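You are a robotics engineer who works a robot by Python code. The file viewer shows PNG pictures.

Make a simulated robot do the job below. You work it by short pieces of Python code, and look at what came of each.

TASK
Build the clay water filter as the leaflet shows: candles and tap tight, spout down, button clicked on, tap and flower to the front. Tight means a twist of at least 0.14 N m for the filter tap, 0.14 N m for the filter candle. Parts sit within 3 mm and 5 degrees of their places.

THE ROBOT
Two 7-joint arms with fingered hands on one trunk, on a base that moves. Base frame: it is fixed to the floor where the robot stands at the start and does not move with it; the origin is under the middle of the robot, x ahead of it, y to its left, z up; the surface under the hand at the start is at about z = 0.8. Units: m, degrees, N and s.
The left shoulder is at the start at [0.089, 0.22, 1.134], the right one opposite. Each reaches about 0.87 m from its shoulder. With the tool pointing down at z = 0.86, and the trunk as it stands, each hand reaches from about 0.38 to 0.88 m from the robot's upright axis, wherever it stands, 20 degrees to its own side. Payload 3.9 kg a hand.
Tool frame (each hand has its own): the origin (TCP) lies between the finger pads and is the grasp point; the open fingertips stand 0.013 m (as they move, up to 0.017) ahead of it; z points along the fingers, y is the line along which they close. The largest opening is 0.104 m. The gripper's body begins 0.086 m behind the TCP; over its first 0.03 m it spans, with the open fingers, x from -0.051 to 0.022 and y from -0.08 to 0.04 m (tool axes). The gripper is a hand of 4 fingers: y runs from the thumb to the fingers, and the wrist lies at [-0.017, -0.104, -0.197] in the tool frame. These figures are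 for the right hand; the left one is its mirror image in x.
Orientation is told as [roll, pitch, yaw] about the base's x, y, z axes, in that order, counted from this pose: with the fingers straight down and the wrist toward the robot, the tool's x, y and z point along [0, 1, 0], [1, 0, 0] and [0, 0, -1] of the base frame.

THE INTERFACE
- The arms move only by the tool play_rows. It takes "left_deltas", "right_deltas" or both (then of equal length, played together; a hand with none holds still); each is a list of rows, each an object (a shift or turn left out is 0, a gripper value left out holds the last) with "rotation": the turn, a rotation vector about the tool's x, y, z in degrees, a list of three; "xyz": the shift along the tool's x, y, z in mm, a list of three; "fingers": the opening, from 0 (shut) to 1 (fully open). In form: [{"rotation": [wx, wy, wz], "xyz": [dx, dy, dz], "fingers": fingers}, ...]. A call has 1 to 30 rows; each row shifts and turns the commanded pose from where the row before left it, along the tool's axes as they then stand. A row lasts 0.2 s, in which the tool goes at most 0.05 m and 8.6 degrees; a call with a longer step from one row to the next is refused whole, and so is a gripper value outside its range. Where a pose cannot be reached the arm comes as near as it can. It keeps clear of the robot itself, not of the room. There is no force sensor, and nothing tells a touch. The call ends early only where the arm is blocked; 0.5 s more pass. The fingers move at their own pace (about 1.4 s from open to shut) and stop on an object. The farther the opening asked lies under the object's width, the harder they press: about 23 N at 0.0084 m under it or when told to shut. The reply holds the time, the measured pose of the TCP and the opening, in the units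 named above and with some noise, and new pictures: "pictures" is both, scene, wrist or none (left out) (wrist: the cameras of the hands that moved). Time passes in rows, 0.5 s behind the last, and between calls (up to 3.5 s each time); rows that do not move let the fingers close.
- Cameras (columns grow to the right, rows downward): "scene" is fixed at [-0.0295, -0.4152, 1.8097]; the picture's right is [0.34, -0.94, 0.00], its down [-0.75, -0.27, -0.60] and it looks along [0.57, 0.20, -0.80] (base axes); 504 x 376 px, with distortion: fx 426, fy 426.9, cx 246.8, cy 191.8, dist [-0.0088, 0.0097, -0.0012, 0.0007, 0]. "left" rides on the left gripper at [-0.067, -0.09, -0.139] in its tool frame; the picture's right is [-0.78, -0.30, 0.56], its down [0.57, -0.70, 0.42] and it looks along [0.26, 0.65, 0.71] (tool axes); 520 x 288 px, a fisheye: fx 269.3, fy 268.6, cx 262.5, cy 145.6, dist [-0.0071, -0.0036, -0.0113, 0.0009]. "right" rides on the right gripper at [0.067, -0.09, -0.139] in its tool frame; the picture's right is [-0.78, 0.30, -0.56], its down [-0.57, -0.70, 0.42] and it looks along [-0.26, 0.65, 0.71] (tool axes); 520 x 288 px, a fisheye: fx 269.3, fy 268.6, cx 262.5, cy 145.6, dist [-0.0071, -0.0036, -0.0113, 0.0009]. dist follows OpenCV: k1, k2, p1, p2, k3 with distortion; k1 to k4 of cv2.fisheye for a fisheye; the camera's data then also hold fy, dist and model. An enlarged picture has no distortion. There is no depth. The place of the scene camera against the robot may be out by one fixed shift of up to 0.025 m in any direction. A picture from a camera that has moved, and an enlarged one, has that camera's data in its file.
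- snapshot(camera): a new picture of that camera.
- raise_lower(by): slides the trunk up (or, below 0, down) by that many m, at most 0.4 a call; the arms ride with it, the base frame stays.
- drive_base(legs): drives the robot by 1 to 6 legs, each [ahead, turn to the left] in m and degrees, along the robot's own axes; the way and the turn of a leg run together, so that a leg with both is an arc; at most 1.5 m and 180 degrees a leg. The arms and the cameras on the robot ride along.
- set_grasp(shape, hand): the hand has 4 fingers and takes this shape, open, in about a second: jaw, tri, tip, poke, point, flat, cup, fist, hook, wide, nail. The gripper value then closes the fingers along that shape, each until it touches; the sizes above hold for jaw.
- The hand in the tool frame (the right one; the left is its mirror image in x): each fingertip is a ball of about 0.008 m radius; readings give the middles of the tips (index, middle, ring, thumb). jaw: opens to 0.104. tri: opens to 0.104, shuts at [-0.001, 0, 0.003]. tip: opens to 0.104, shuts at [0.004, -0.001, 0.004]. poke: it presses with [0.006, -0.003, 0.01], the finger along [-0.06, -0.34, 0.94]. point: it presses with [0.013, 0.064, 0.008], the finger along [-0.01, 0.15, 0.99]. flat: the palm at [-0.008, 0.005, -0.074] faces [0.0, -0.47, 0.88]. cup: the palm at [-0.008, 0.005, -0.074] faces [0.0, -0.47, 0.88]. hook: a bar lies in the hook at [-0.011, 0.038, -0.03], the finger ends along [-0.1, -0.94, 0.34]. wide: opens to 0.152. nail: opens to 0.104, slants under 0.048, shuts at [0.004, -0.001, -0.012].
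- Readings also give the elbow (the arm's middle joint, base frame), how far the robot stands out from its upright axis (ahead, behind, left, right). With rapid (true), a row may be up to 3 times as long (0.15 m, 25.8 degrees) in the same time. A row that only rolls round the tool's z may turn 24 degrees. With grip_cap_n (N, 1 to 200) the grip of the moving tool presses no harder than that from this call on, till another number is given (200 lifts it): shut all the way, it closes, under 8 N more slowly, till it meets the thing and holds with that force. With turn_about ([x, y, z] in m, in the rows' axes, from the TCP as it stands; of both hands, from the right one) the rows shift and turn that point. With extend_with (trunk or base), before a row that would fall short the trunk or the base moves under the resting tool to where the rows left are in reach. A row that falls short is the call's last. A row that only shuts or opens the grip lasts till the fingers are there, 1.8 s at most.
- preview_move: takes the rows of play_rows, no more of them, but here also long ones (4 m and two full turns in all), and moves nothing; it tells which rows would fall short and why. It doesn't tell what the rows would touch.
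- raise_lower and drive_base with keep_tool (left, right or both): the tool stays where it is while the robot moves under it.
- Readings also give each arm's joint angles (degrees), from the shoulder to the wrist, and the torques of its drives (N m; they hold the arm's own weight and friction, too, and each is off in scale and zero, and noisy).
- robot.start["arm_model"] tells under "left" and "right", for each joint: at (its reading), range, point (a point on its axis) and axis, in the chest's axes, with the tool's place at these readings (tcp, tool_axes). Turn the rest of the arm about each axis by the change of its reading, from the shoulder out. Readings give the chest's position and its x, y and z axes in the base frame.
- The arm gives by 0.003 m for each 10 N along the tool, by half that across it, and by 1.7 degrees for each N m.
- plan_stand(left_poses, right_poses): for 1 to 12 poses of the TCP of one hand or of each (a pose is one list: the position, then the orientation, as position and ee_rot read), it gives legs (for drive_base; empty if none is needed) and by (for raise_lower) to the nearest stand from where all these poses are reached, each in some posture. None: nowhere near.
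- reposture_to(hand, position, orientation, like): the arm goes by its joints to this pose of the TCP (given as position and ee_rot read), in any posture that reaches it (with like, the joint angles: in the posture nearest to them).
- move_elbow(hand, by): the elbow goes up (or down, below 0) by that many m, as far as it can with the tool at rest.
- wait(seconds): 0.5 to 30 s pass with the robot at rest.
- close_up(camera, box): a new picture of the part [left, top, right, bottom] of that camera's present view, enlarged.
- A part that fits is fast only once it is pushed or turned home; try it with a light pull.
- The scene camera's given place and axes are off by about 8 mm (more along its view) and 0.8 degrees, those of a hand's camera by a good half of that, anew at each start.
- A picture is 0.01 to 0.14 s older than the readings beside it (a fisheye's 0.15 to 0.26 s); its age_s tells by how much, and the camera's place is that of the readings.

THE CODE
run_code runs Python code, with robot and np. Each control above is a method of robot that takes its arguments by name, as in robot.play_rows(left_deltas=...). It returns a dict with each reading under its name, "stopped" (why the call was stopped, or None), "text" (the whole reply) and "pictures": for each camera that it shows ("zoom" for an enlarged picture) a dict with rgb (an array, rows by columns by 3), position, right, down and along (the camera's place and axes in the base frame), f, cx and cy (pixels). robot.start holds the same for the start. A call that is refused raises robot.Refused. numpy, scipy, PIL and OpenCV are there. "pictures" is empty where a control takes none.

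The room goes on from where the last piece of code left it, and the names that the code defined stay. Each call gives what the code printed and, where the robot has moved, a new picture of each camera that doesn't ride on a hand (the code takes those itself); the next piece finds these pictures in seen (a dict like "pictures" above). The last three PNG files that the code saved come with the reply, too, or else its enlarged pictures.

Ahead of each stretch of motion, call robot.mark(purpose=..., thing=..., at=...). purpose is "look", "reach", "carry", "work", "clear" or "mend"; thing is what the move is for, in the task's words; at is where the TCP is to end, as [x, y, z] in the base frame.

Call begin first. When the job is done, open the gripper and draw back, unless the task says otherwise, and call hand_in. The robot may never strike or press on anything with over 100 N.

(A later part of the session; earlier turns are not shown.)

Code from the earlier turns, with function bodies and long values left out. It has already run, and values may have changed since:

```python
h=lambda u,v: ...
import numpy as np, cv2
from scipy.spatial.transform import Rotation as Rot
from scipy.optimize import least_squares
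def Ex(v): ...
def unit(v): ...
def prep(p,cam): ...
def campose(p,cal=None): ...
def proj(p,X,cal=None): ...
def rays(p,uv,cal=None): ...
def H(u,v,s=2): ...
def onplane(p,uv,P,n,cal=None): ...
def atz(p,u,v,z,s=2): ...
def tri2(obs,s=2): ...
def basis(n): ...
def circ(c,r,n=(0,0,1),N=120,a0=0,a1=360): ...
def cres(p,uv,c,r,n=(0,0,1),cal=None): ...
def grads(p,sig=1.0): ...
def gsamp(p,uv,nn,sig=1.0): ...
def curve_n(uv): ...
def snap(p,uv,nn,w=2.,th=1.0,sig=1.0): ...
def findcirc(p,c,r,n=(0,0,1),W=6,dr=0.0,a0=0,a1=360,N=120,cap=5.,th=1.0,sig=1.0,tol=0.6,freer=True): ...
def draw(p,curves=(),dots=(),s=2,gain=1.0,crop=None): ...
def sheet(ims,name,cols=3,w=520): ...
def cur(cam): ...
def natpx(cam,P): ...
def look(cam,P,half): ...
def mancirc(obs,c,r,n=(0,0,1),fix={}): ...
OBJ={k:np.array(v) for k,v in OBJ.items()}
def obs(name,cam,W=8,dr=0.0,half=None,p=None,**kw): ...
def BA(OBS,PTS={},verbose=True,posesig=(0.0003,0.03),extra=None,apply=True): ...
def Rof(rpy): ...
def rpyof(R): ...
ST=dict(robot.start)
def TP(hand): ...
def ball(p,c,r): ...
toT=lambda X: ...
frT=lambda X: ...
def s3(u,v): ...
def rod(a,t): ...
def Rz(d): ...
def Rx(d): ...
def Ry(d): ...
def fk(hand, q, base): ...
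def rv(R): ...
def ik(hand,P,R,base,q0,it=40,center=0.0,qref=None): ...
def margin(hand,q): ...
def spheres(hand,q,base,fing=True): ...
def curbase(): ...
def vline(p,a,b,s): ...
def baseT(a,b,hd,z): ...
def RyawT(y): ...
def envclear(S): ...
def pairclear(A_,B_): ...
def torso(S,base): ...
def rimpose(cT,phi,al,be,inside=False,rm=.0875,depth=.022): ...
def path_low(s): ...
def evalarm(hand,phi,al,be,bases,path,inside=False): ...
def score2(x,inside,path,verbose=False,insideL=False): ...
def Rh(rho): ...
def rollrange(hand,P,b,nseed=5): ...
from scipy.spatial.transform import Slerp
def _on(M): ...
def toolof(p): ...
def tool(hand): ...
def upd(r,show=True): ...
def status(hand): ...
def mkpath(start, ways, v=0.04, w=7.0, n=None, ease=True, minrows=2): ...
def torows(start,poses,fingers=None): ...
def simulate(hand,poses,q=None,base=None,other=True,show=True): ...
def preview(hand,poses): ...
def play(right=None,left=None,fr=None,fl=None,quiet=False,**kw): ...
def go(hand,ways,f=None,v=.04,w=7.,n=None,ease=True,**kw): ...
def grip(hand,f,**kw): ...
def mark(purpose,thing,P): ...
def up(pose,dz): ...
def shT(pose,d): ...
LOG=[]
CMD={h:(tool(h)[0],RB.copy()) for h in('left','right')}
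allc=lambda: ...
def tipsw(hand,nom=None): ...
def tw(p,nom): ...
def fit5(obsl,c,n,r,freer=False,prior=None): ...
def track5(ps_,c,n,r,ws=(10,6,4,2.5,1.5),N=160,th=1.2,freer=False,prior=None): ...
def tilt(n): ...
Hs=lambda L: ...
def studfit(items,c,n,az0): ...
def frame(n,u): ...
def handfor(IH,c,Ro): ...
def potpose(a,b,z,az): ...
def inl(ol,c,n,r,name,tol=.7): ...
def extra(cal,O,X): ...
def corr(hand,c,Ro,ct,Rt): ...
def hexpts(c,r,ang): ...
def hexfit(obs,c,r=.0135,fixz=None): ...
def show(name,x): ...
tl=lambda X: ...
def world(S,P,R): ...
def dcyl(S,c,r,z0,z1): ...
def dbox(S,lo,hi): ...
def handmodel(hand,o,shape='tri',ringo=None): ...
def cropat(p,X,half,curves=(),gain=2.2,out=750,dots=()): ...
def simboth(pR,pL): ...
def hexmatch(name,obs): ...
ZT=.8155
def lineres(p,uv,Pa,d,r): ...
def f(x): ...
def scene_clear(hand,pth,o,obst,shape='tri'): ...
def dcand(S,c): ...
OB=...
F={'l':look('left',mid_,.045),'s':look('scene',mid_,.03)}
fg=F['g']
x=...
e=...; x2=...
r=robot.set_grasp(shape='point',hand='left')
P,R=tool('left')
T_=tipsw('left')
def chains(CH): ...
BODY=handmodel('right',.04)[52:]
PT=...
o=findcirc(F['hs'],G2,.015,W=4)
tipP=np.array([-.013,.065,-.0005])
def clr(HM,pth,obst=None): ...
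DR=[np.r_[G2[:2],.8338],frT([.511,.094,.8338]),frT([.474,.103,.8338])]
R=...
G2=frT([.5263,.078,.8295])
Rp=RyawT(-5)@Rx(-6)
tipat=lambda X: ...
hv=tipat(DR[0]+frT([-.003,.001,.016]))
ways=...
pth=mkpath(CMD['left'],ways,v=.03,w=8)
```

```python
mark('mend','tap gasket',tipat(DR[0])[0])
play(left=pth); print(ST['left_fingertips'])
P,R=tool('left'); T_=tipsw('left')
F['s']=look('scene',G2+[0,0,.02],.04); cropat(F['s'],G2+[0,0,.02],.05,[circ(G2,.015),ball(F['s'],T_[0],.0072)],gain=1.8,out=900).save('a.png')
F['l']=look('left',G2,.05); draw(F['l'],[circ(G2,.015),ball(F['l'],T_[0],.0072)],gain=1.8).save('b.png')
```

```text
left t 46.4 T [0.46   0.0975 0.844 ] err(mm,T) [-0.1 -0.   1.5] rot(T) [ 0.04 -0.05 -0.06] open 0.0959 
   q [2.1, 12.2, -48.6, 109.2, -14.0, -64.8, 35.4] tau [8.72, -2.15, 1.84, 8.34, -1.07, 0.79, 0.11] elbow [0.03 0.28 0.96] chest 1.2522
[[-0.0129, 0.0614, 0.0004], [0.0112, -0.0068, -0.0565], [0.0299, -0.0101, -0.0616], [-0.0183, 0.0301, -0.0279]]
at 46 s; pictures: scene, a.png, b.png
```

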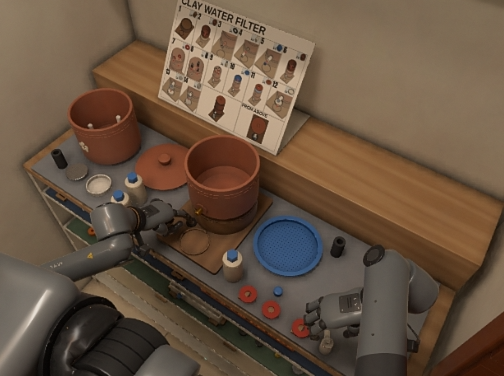

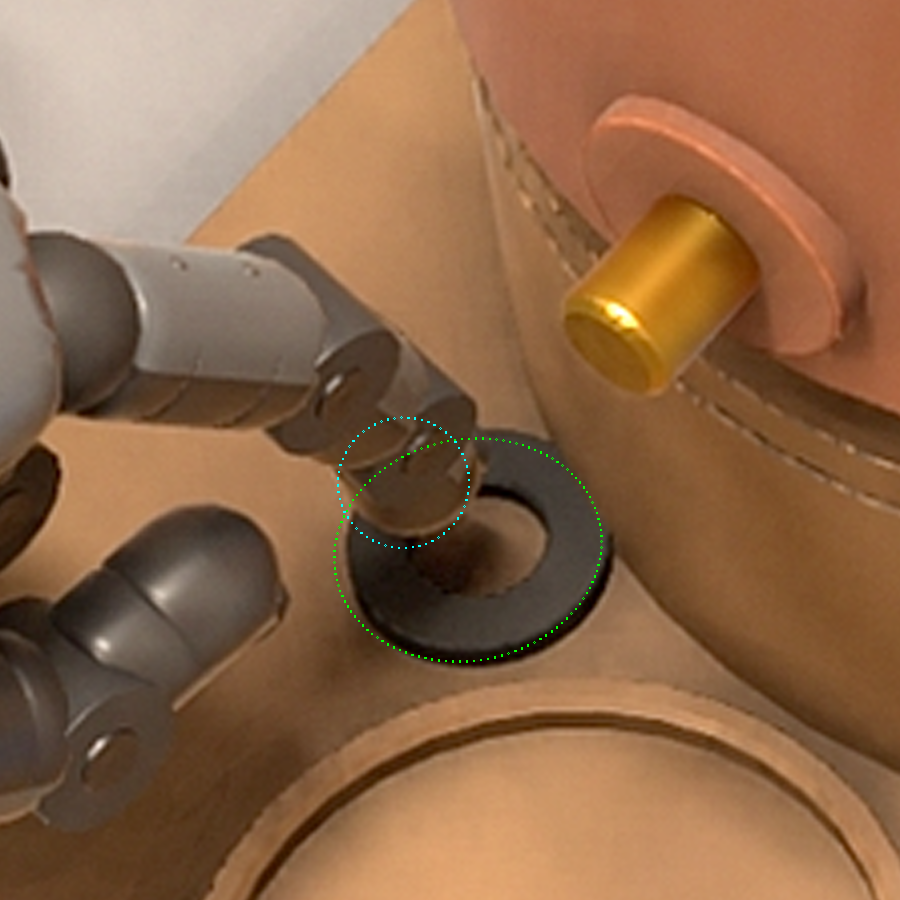

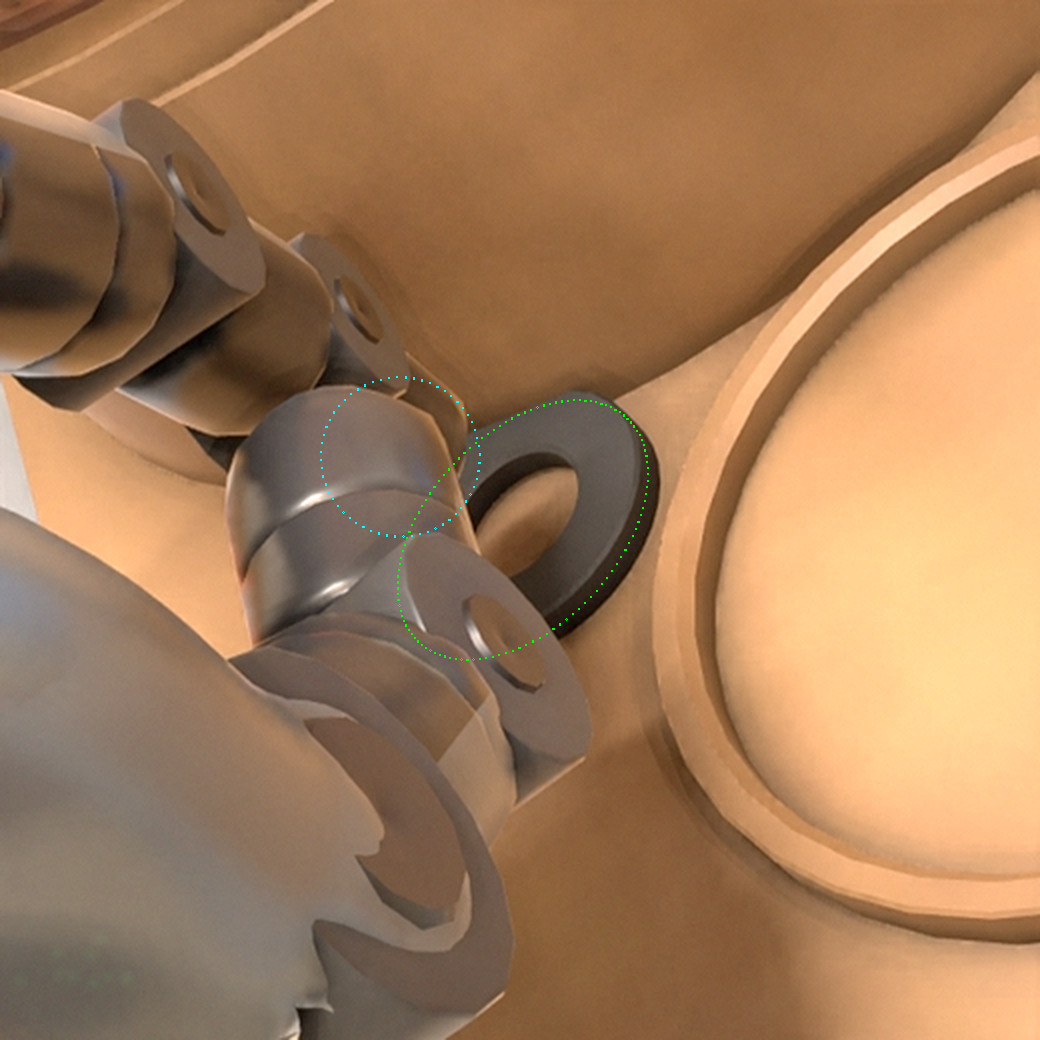

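```python
tipP=np.array([-.013,.0625,.0002])
zt=.8328
DR=[frT([.5265,.078,zt]),frT([.511,.094,zt]),frT([.474,.103,zt])]
mark('mend','tap gasket',tipat(DR[2])[0])
p1=mkpath(CMD['left'],[tipat(DR[0]+[0,0,.006]),tipat(DR[0])],v=.006)
p2=mkpath(p1[-1],[tipat(DR[1]),tipat(DR[2])],v=.008)
play(left=p1+[p1[-1]]+p2); print(ST['left_fingertips'])
G3=np.r_[DR[2][:2],.8295]
F['s']=look('scene',G3,.05); cropat(F['s'],G3,.07,[circ(G3,.015)],gain=1.8,out=900).save('a.png')
F['l']=look('left',G3,.06); draw(F['l'],[circ(G3,.015)],gain=1.8).save('b.png')
```

```text
left t 50.1 T [0.4135 0.1221 0.8256] err(mm,T) [ 0.3  0.7 -0.9] rot(T) [ 0.03 -0.13  0.1 ] open 0.0001 
   q [-6.7, 18.4, -48.7, 115.7, -16.3, -60.7, 35.3] tau [8.23, -1.95, 1.39, 8.14, -0.93, 0.59, 0.05] elbow [-0.02  0.3   0.97] chest 1.2522
[[-0.0117, 0.0626, -0.0004], [0.0112, -0.0068, -0.0565], [0.0299, -0.0101, -0.0616], [-0.0183, 0.0301, -0.0279]]
at 50 s; pictures: scene, a.png, b.png
```

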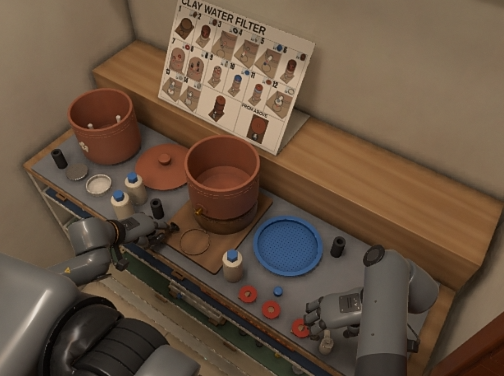

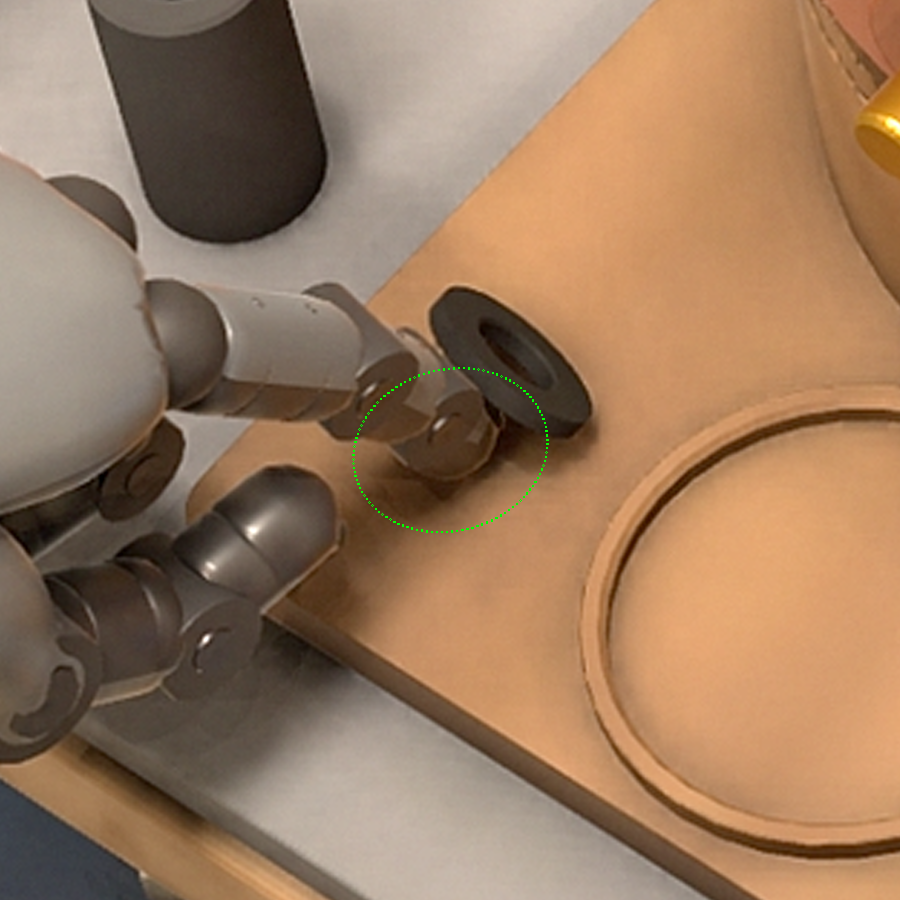

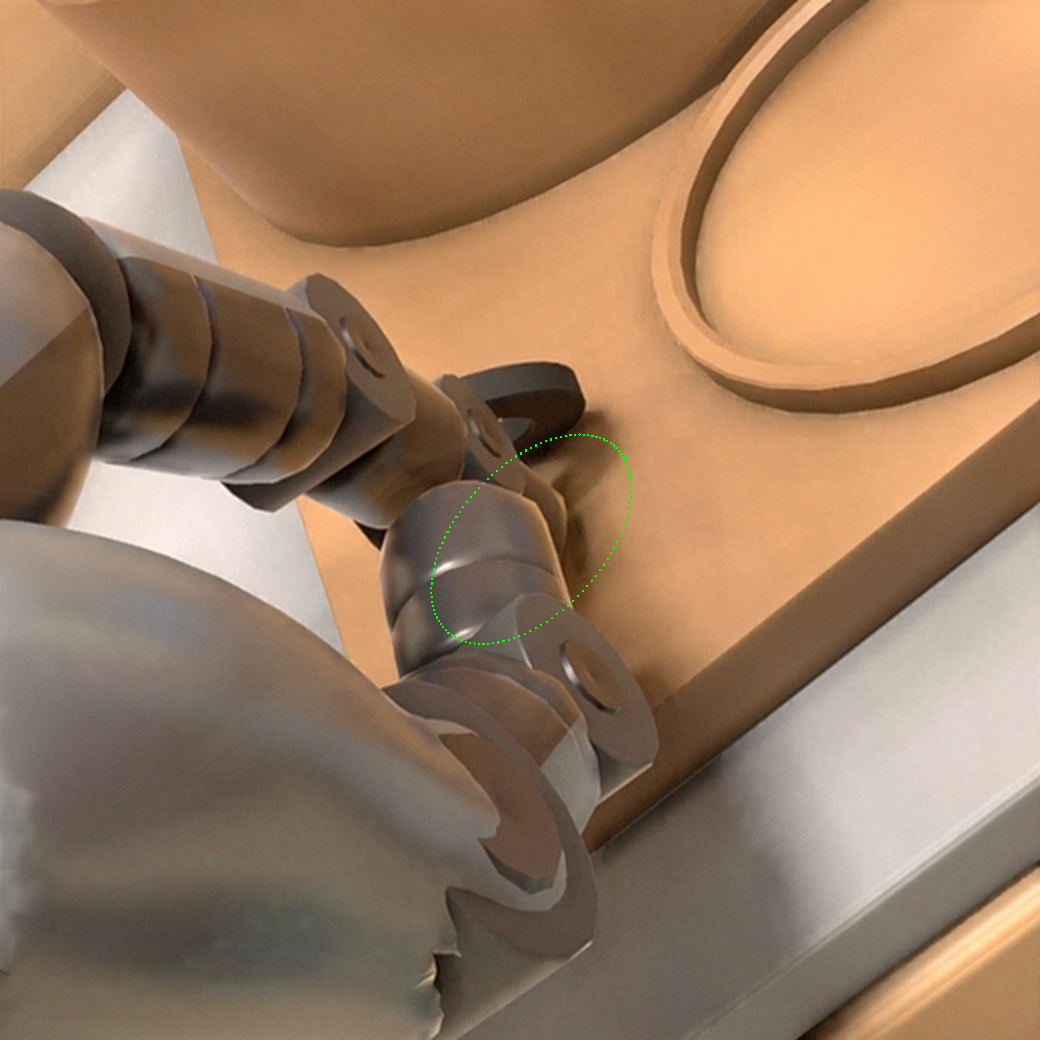

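```python
Gx=frT([.488,.10,.84])
F['s']=look('scene',Gx,.02); F['l']=look('left',Gx,.025)
c1=cropat(F['s'],Gx,.03,gain=2.2,out=780); c2=cropat(F['l'],Gx,.03,gain=2.2,out=780)
sheet([c1,c2],'a.png',2,780)
F['r']=look('right',Gx,.05); cropat(F['r'],Gx,.06,gain=1.6,out=700).save('b.png')
```

```text
at 50 s; pictures: a.png, b.png
```

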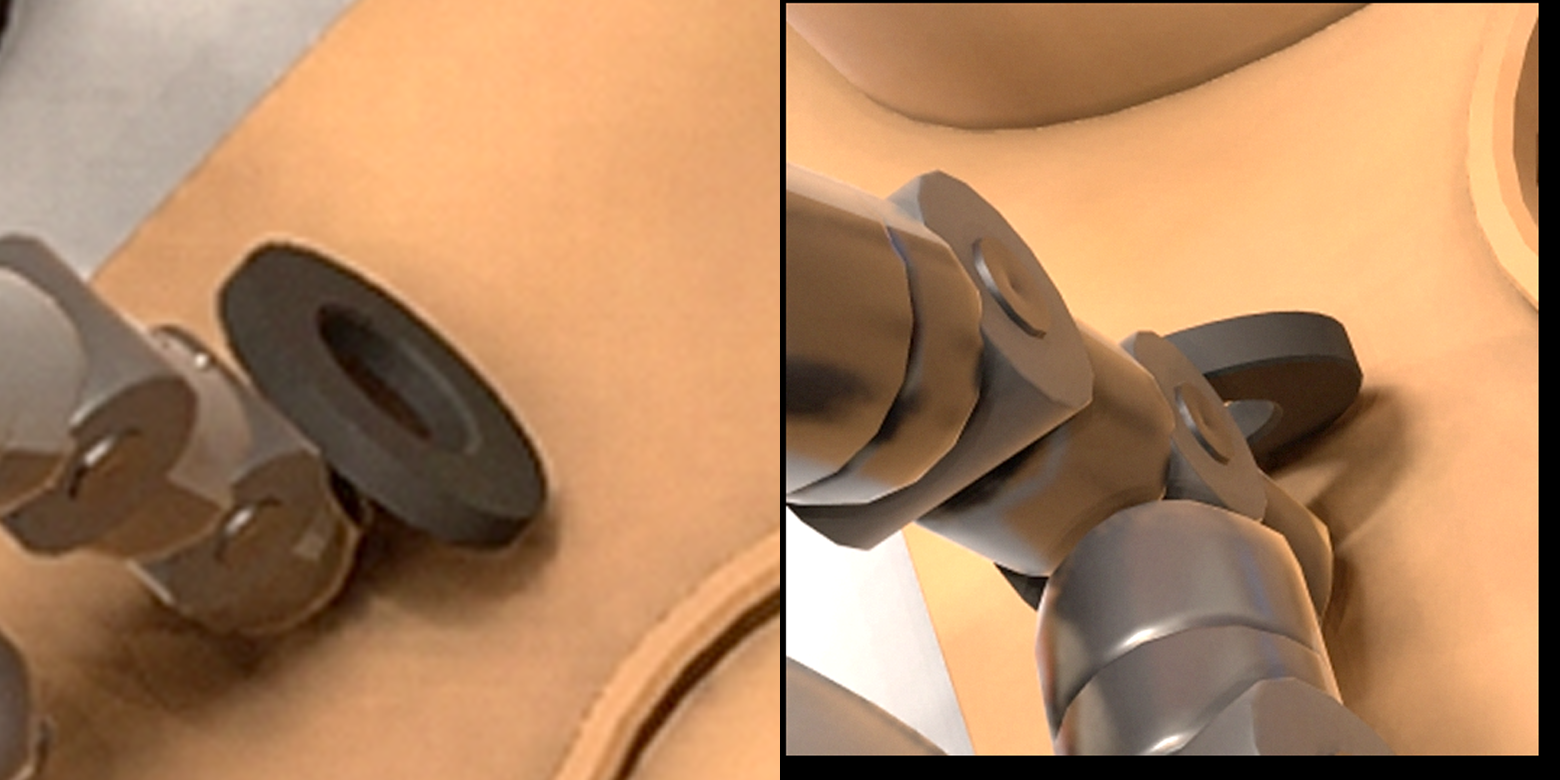

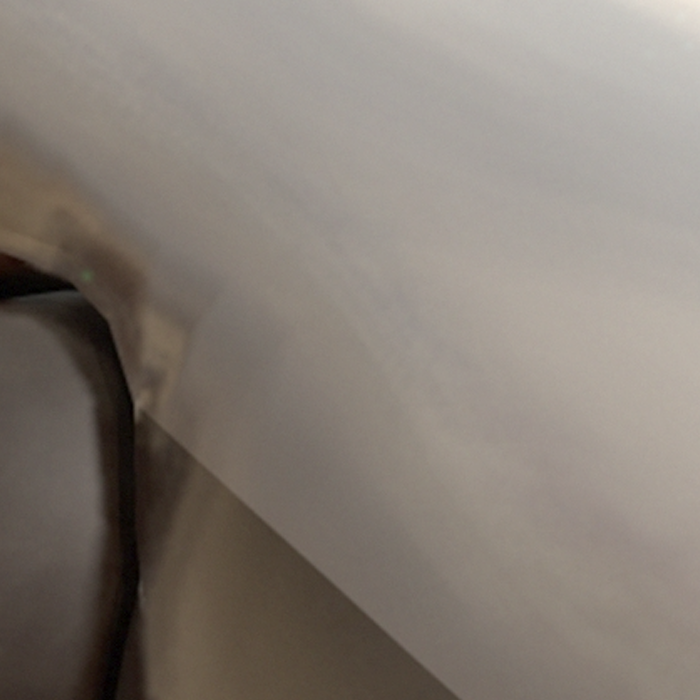

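```python
c_=CMD['left']
ways=[shT(c_,[-.012,0,.002]),shT(c_,[-.022,0,.008]),shT(c_,[-.015,-.003,.045])]
pth=mkpath(c_,ways,v=.009); print(clr(PT,pth))
mark('mend','tap gasket',ways[-1][0])
play(left=pth,settle=0)
r=robot.set_grasp(shape='nail',hand='left'); upd(r); print(ST['left_fingertips'],ST['left_opening'])
F['s']=look('scene',Gx,.04); cropat(F['s'],Gx,.06,gain=1.8,out=900).save('a.png')
F['l']=look('left',Gx,.08); draw(F['l'],gain=1.6).save('b.png')
```

```text
{'plate': (20.2, 0), 'table': (10.4, 0)}
left t 52.3 T [0.3979 0.1187 0.8709] err(mm,T) [-0.3  0.3 -0.6] rot(T) [ 0.01 -0.03  0.  ] open 0.0001 
   q [-7.7, 18.4, -49.4, 124.3, -16.3, -68.4, 33.1] tau [6.93, -2.33, 1.89, 8.29, -0.98, 0.71, 0.05] elbow [-0.03  0.3   0.97] chest 1.2522
[[-0.0129, 0.0585, 0.0031], [0.0107, -0.004, -0.0463], [0.0302, -0.0076, -0.0554], [-0.0025, -0.056, 0.0019]] 0.0958
at 56 s; pictures: scene, a.png, b.png
```

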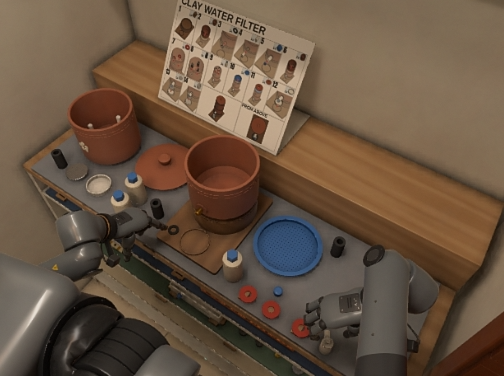

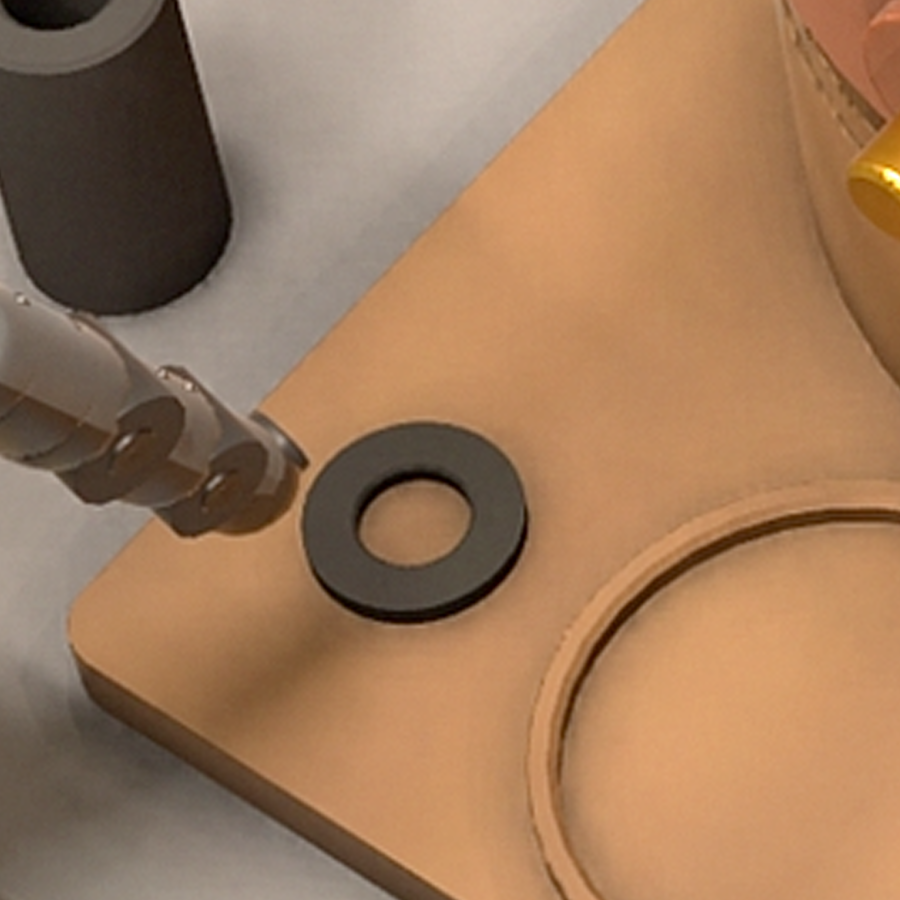

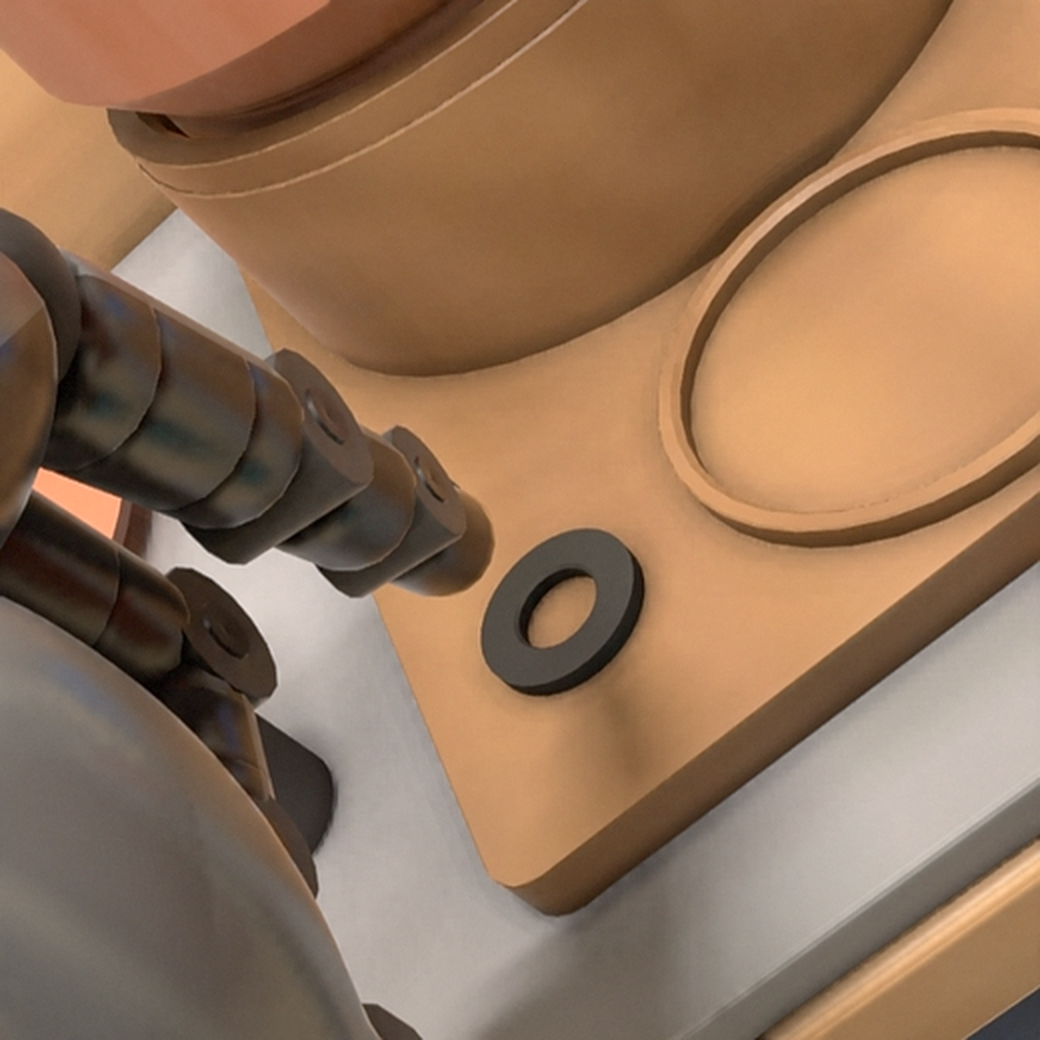

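```python
x,e=mancirc([(F['l'],[(482,635),(585,528),(634,575),(535,684),(600,635),(520,562)])],frT([.481,.098,.8295]),.015,fix={2:.8295}); print(toT(x[:3]),x[3],e)
o=findcirc(F['s'],x[:3],.015,W=5); print(toT(o['c']),o['r'],o['k'])
G3=x[:3].copy()
Rn=RyawT(-15); nl=np.array([-.004,-.001,0])
NG=(np.r_[G3[:2],.825]-Rn@nl,Rn)
hv=up(NG,.028)
pth=mkpath(CMD['left'],[shT(hv,[-.04,.008,.012]),hv],v=.015)
mark('mend','tap gasket',up(NG,.008)[0])
play(left=pth,fl=.385); print(ST['left_fingertips'])
P,R=tool('left'); T_=tipsw('left')
F['s']=look('scene',G3+[0,0,.02],.04); cropat(F['s'],G3+[0,0,.025],.055,[circ(G3,.015)]+[ball(F['s'],t,.0072) for t in T_[[0,3]]],gain=1.8,out=900).save('a.png')
F['l']=look('left',G3+[0,0,.01],.06); draw(F['l'],[circ(G3,.015)]+[ball(F['l'],t,.0072) for t in T_[[0,3]]],gain=1.8).save('b.png')
```

```text
[0.4812 0.1026 0.8295] 0.014494792554126345 1.46
[0.4817 0.1029 0.8295] 0.014944255885231048 106
left t 58.4 T [0.483  0.1064 0.8547] err(mm,T) [-0.2  0.2  1.7] rot(T) [-0.12 -0.1   0.06] open 0.0405 
   q [11.3, 14.0, -44.8, 107.7, 4.2, -70.2, 23.4] tau [12.08, -3.16, 3.13, 8.21, -0.9, 0.72, 0.11] elbow [0.08 0.3  0.98] chest 1.2517
[[-0.0102, 0.0268, -0.0119], [0.0113, -0.0026, -0.0462], [0.0298, -0.0069, -0.0544], [-0.0004, -0.0294, -0.013]]
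at 58 s; pictures: scene, a.png, b.png
```

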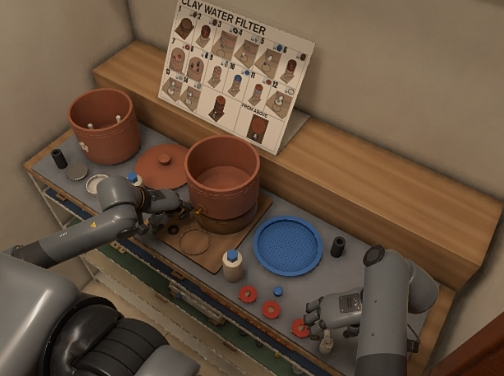

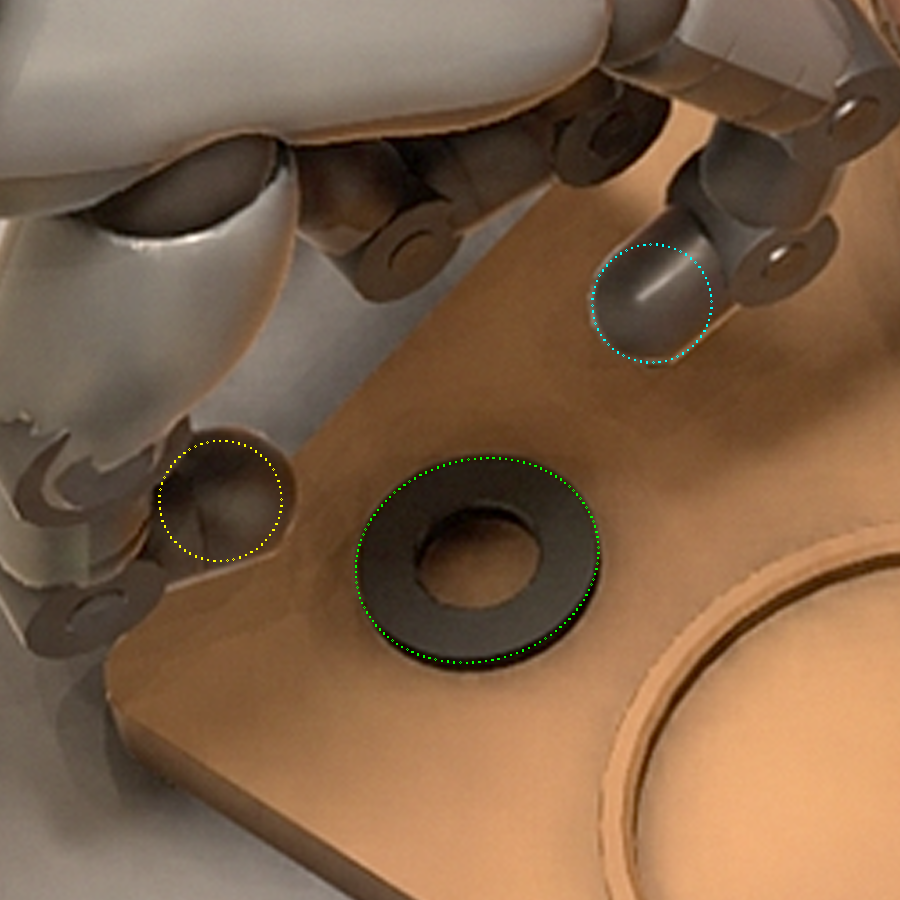

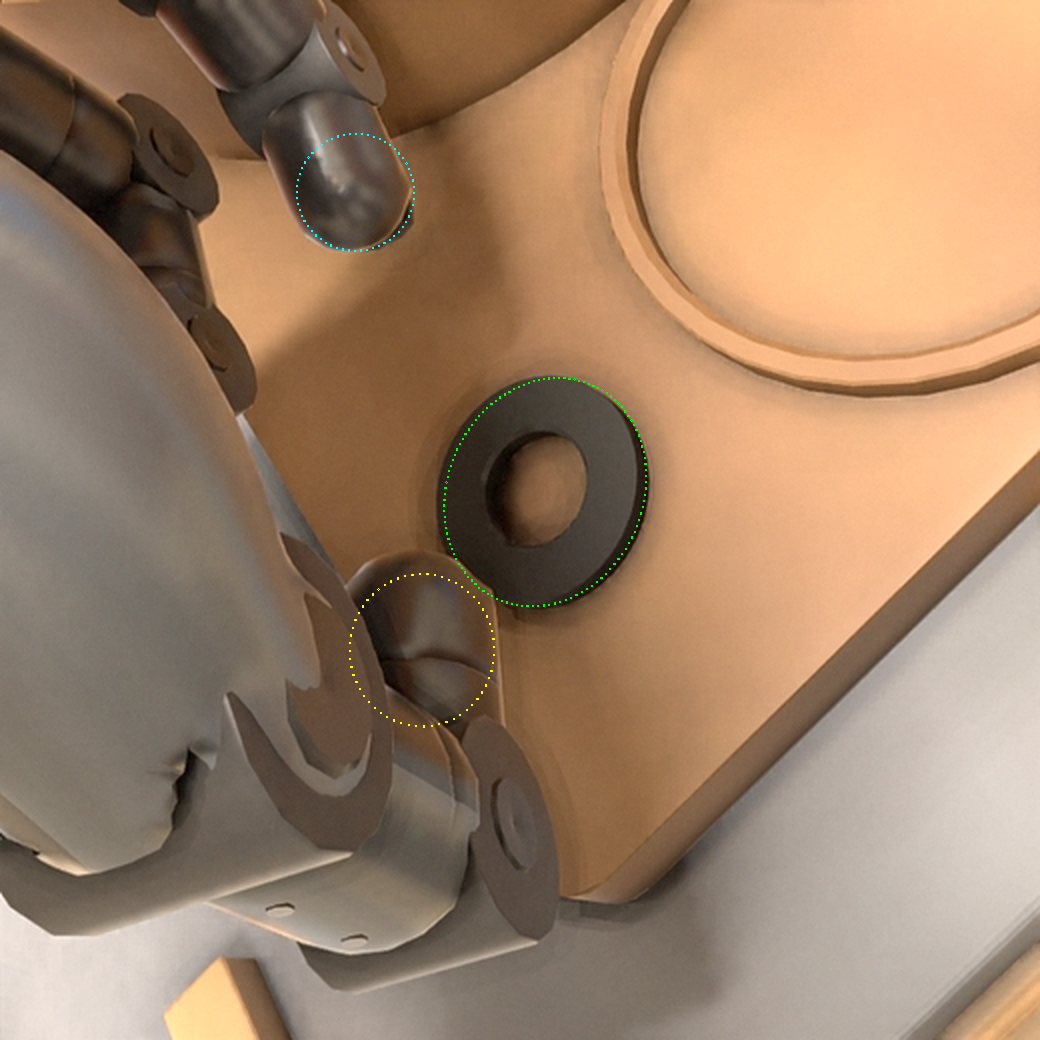

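```python
nl=np.array([-.005,-.0013,0]); G3=frT([.4815,.1029,.8295])
NG=(np.r_[G3[:2],.8215]-Rn@nl,Rn)
go('left',[up(NG,.008),NG],v=.007); print(ST['left_fingertips'])
P,R=tool('left'); T_=tipsw('left'); print('tips z',T_[[0,3],2])
F['s']=look('scene',G3,.02); F['l']=look('left',G3,.04)
sheet([cropat(F['s'],G3,.042,[circ(G3,.015)],gain=2.2,out=780),cropat(F['l'],G3,.042,[circ(G3,.015)],gain=2.2,out=780)],'a.png',2,780)
```

```text
left t 60.2 T [0.4849 0.1058 0.8216] err(mm,T) [ 0.9 -1.6  0.1] rot(T) [-0.17 -0.02 -0.01] open 0.0405 
   q [10.2, 14.0, -45.6, 103.2, 3.2, -65.0, 23.6] tau [11.42, -2.93, 3.56, 8.28, -1.05, 0.69, 0.06] elbow [0.07 0.29 0.97] chest 1.2517
[[-0.0102, 0.0268, -0.0119], [0.0113, -0.0026, -0.0462], [0.0298, -0.0069, -0.0544], [-0.0004, -0.0294, -0.013]]
tips z [0.8336 0.8346]
at 60 s; pictures: scene, a.png
```

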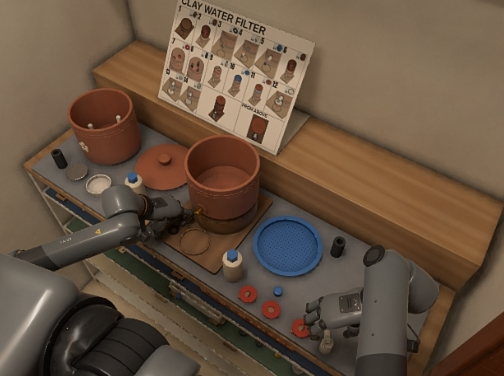

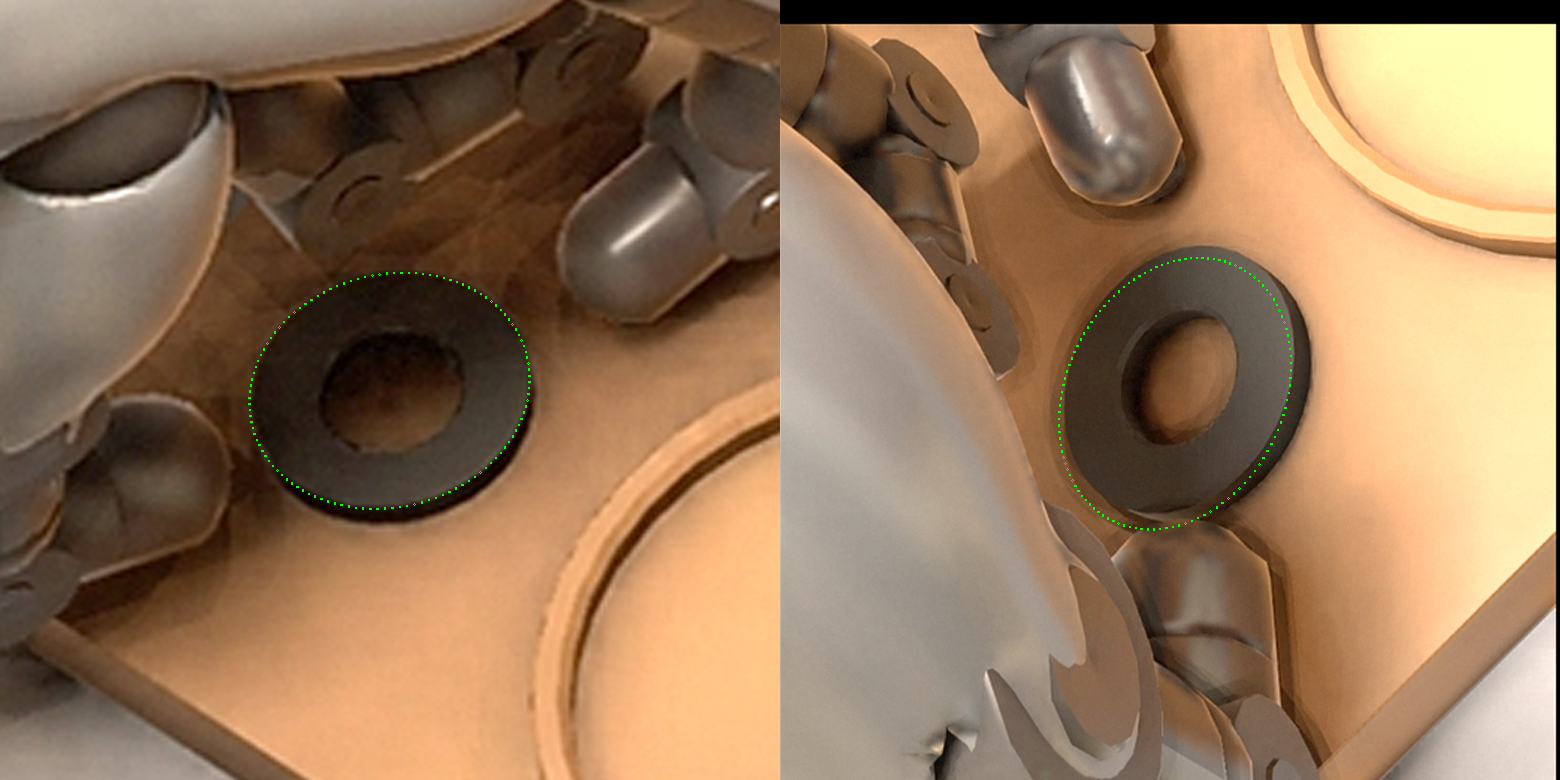

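```python
o=findcirc(F['l'],G3,.015,W=9,th=.6); print(toT(o['c']),o['r'],o['k'])
def fitR(ol,c,r,n=(0,0,1)):
    s=least_squares(lambda x:np.concatenate([cres(p,uv,c+x/1000,r,n) for p,uv in ol]),np.zeros(3),loss='cauchy',f_scale=.4); return c+s.x/1000
cc=fitR([(F['l'],o['uv'])],o['c'],.01495); print(toT(cc),'in tool',(cc-P)@R)
cropat(F['l'],G3,.03,dots=[o['uv']],gain=2.2,out=780).save('a.png')
print([ (l[1],l[9]) for l in LOG[-3:]])
```

```text
[0.4825 0.1016 0.8295] 0.014916129954767786 108
[0.4827 0.1017 0.8292] in tool [-0.0045 -0.0011 -0.0076]
[(21, array([ 6.93, -2.33,  1.89,  8.29, -0.98,  0.71,  0.05])), (23, array([12.08, -3.16,  3.13,  8.21, -0.9 ,  0.72,  0.11])), (24, array([11.42, -2.93,  3.56,  8.28, -1.05,  0.69,  0.06]))]
at 60 s; pictures: a.png
```

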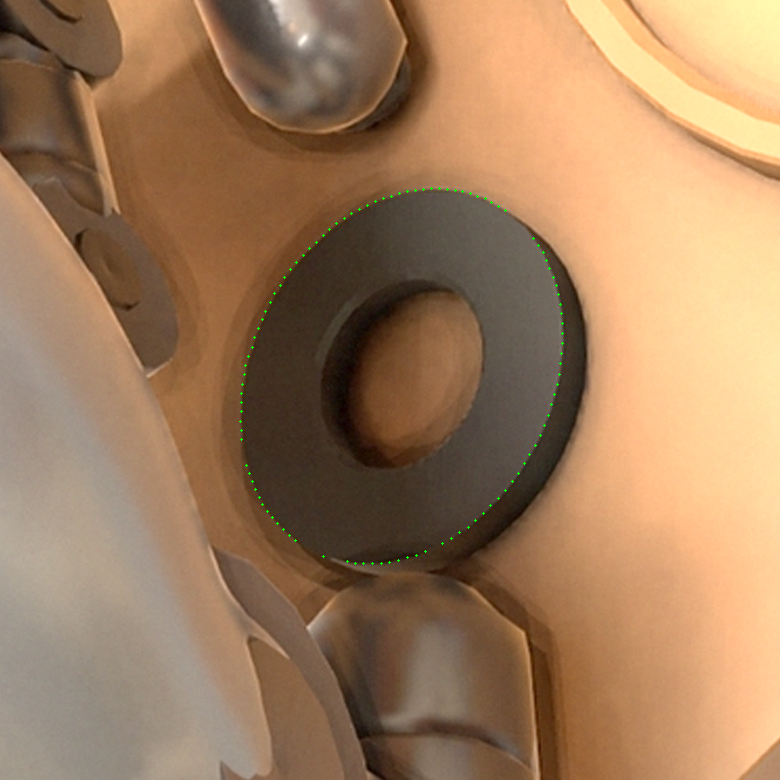

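```python
go('left',[up(CMD['left'],-.0015)],n=1,settle=1); print(ST['left_fingertips'])
grip('left',0.0,grip_cap_n=5)
F['s']=look('scene',G3,.02); F['l']=look('left',G3,.04)
ims=[cropat(F['s'],G3,.035,gain=2.5,out=700),cropat(F['l'],G3,.03,gain=2.2,out=700)]
sheet(ims,'a.png',2,700)
```

```text
left t 60.7 T [0.4836 0.1076 0.8209] err(mm,T) [-0.5  0.2  0.9] rot(T) [-0.16 -0.07 -0.02] open 0.0407 
   q [10.1, 14.1, -45.6, 103.2, 3.1, -64.8, 23.5] tau [10.95, -2.19, 2.89, 8.21, -0.96, 0.54, 0.09] elbow [0.07 0.29 0.97] chest 1.2517
[[-0.0102, 0.0268, -0.0119], [0.0113, -0.0026, -0.0462], [0.0298, -0.0069, -0.0544], [-0.0004, -0.0294, -0.013]]
left t 62.0 T [0.4834 0.1076 0.8213] err(mm,T) [-0.7  0.2  1.3] rot(T) [-0.16 -0.04  0.  ] open 0.0229 
   q [10.1, 14.1, -45.6, 103.2, 3.1, -64.9, 23.5] tau [10.76, -1.53, 2.66, 7.96, -0.86, 0.54, -0.01] elbow [0.07 0.29 0.97] chest 1.2517
   tips [[-0.0086, 0.0172, -0.0121], [0.0112, -0.0028, -0.0479], [0.0296, -0.0067, -0.0566], [-0.0002, -0.0211, -0.0128]]
at 62 s; pictures: scene, a.png
```

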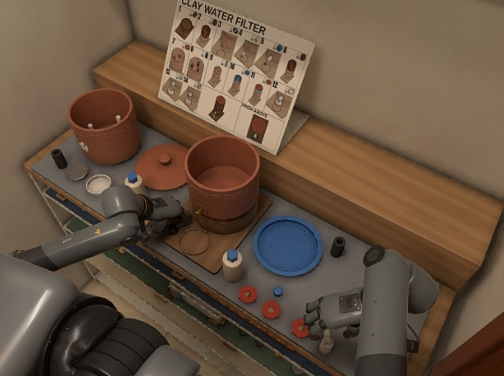

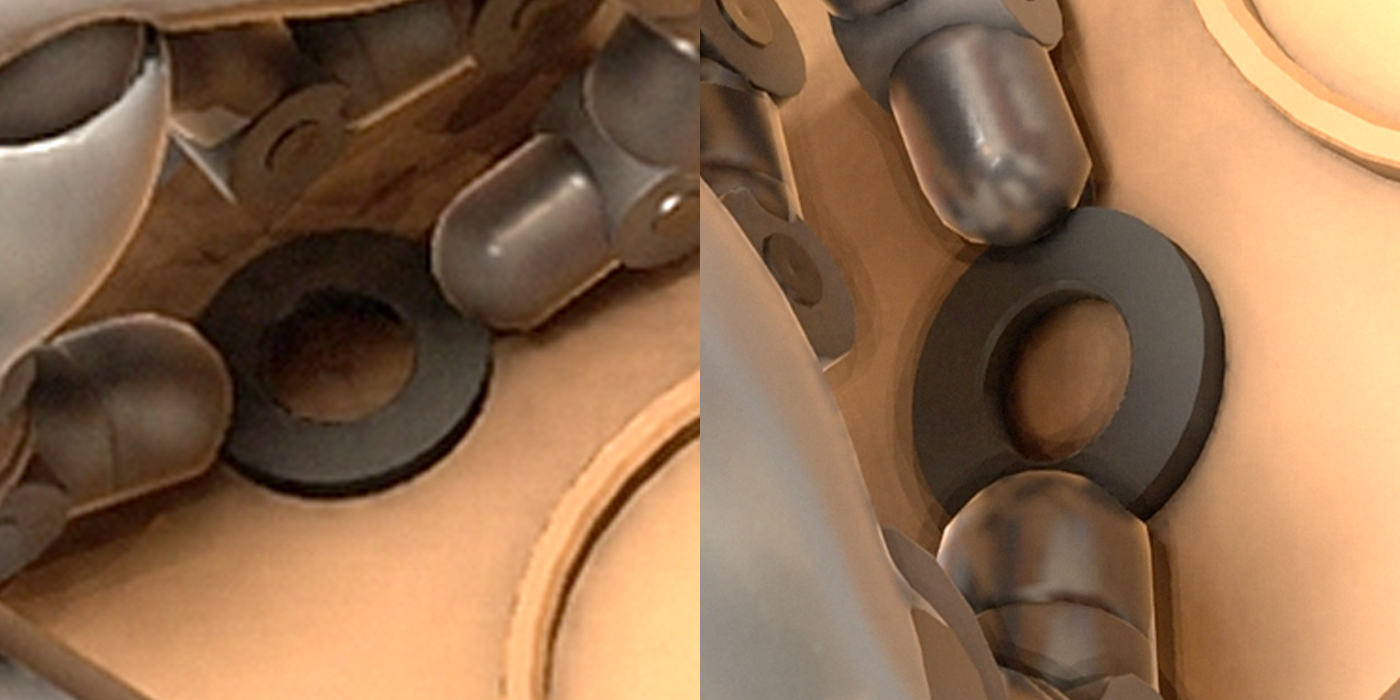

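```python
go('left',[up(CMD['left'],.012)],n=2,settle=3); print(ST['left_fingertips'])
P,R=tool('left'); g0=P+R@[-.0045,-.002,-.0076]
F['s']=look('scene',g0,.02); F['l']=look('left',g0,.04)
ims=[cropat(F['s'],g0,.035,[circ(g0,.015)],gain=2.5,out=700),cropat(F['l'],g0,.03,[circ(g0,.015)],gain=2.2,out=700)]
sheet(ims,'a.png',2,700)
```

```text
left t 63.2 T [0.4841 0.1078 0.8333] err(mm,T) [0.  0.4 1.3] rot(T) [-0.16 -0.09 -0.01] open 0.0202 
   q [10.5, 14.1, -45.3, 104.9, 3.5, -66.8, 23.4] tau [11.61, -2.4, 3.15, 7.97, -0.93, 0.71, 0.05] elbow [0.07 0.3  0.98] chest 1.2517
[[-0.0091, 0.0172, -0.0106], [0.0113, -0.0024, -0.0557], [0.0309, -0.006, -0.0613], [-0.0002, -0.0211, -0.0128]]
at 63 s; pictures: scene, a.png
```

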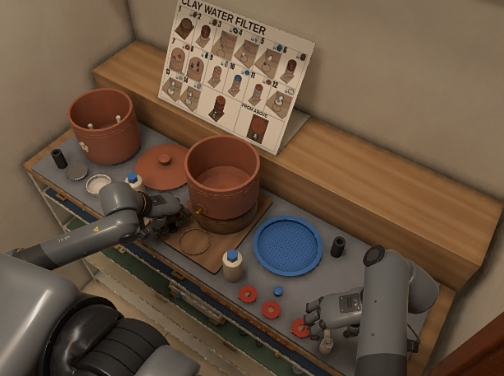

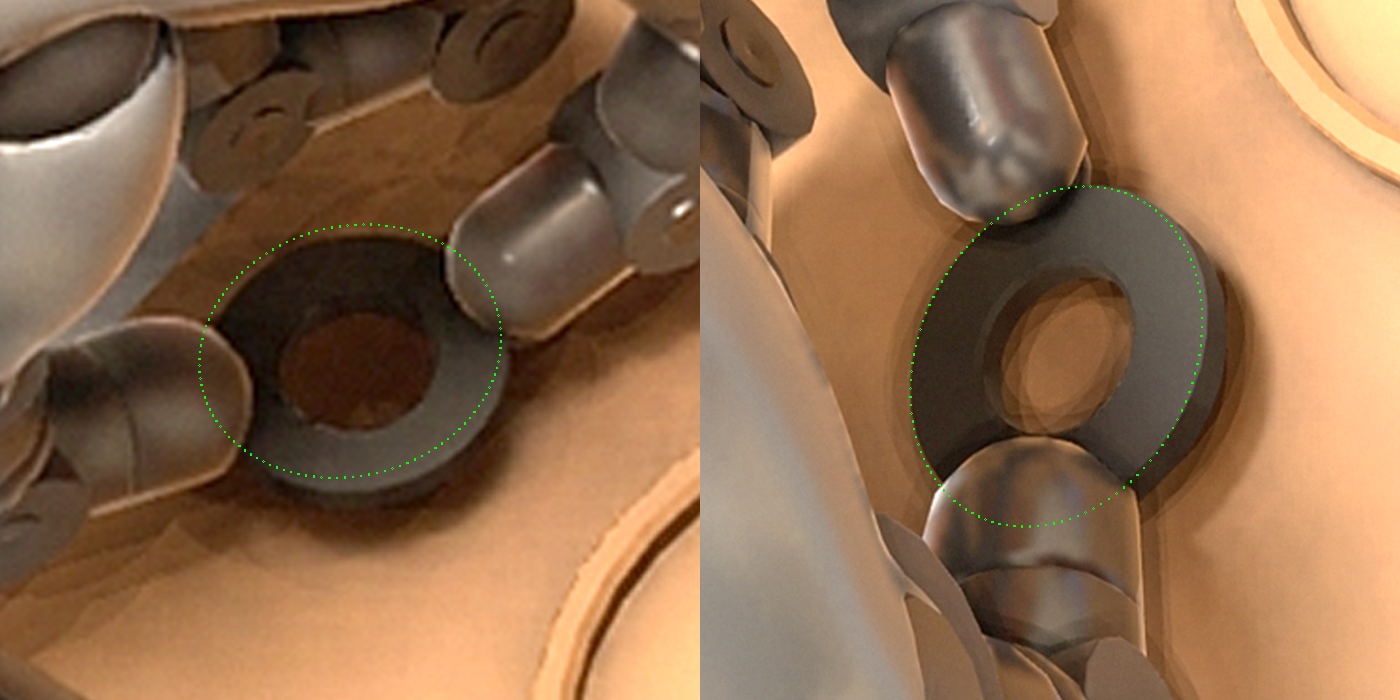

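```python
def gfit(p,hand,c_t,n_t,r,ws=(8,5,3,1.5),th=.6,prior=None):
    P,R=toolof(p); o=findcirc(p,P+R@c_t,r,R@n_t,W=ws[0],th=th)
    c,n,r_,e,ol=track5([p],o['c'],R@n_t,r,ws=ws[2:],th=th,prior=prior); return (c-P)@R,n@R,e,ol
g1=gfit(F['l'],'left',np.array([-.0045,-.002,-.0076]),np.array([0,0,1.]),.01495); print(g1[:3])
r=robot.wait(seconds=2); upd(r); status('left'); print(ST['left_fingertips'])
F['l2']=look('left',g0,.04)
g2=gfit(F['l2'],'left',g1[0],g1[1],.01495); print(g2[:3])
sheet([cropat(F['l'],g0,.025,dots=[g1[3][0][1]],gain=2.2,out=700),cropat(F['l2'],g0,.025,dots=[g2[3][0][1]],gain=2.2,out=700)],'a.png',2,700)
```

```text
(array([-0.0047, -0.0015, -0.0073]), array([ 0.0472, -0.016 ,  0.9988]), 0.09630822143737561)
left t 65.2 T [0.4841 0.1077 0.8333] err(mm,T) [0.  0.3 1.3] rot(T) [-0.17 -0.08 -0.01] open 0.0202 
   q [10.5, 14.1, -45.3, 104.9, 3.5, -66.8, 23.4] tau [11.71, -2.02, 3.05, 8.7, -1.03, 0.73, 0.11] elbow [0.07 0.3  0.98] chest 1.2517
[[-0.0091, 0.0172, -0.0106], [0.0113, -0.0024, -0.0557], [0.0309, -0.006, -0.0613], [-0.0002, -0.0211, -0.0128]]
(array([-0.0047, -0.0014, -0.0072]), array([ 0.049 , -0.0155,  0.9987]), 0.11901486366728876)
at 65 s; pictures: scene, a.png
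```

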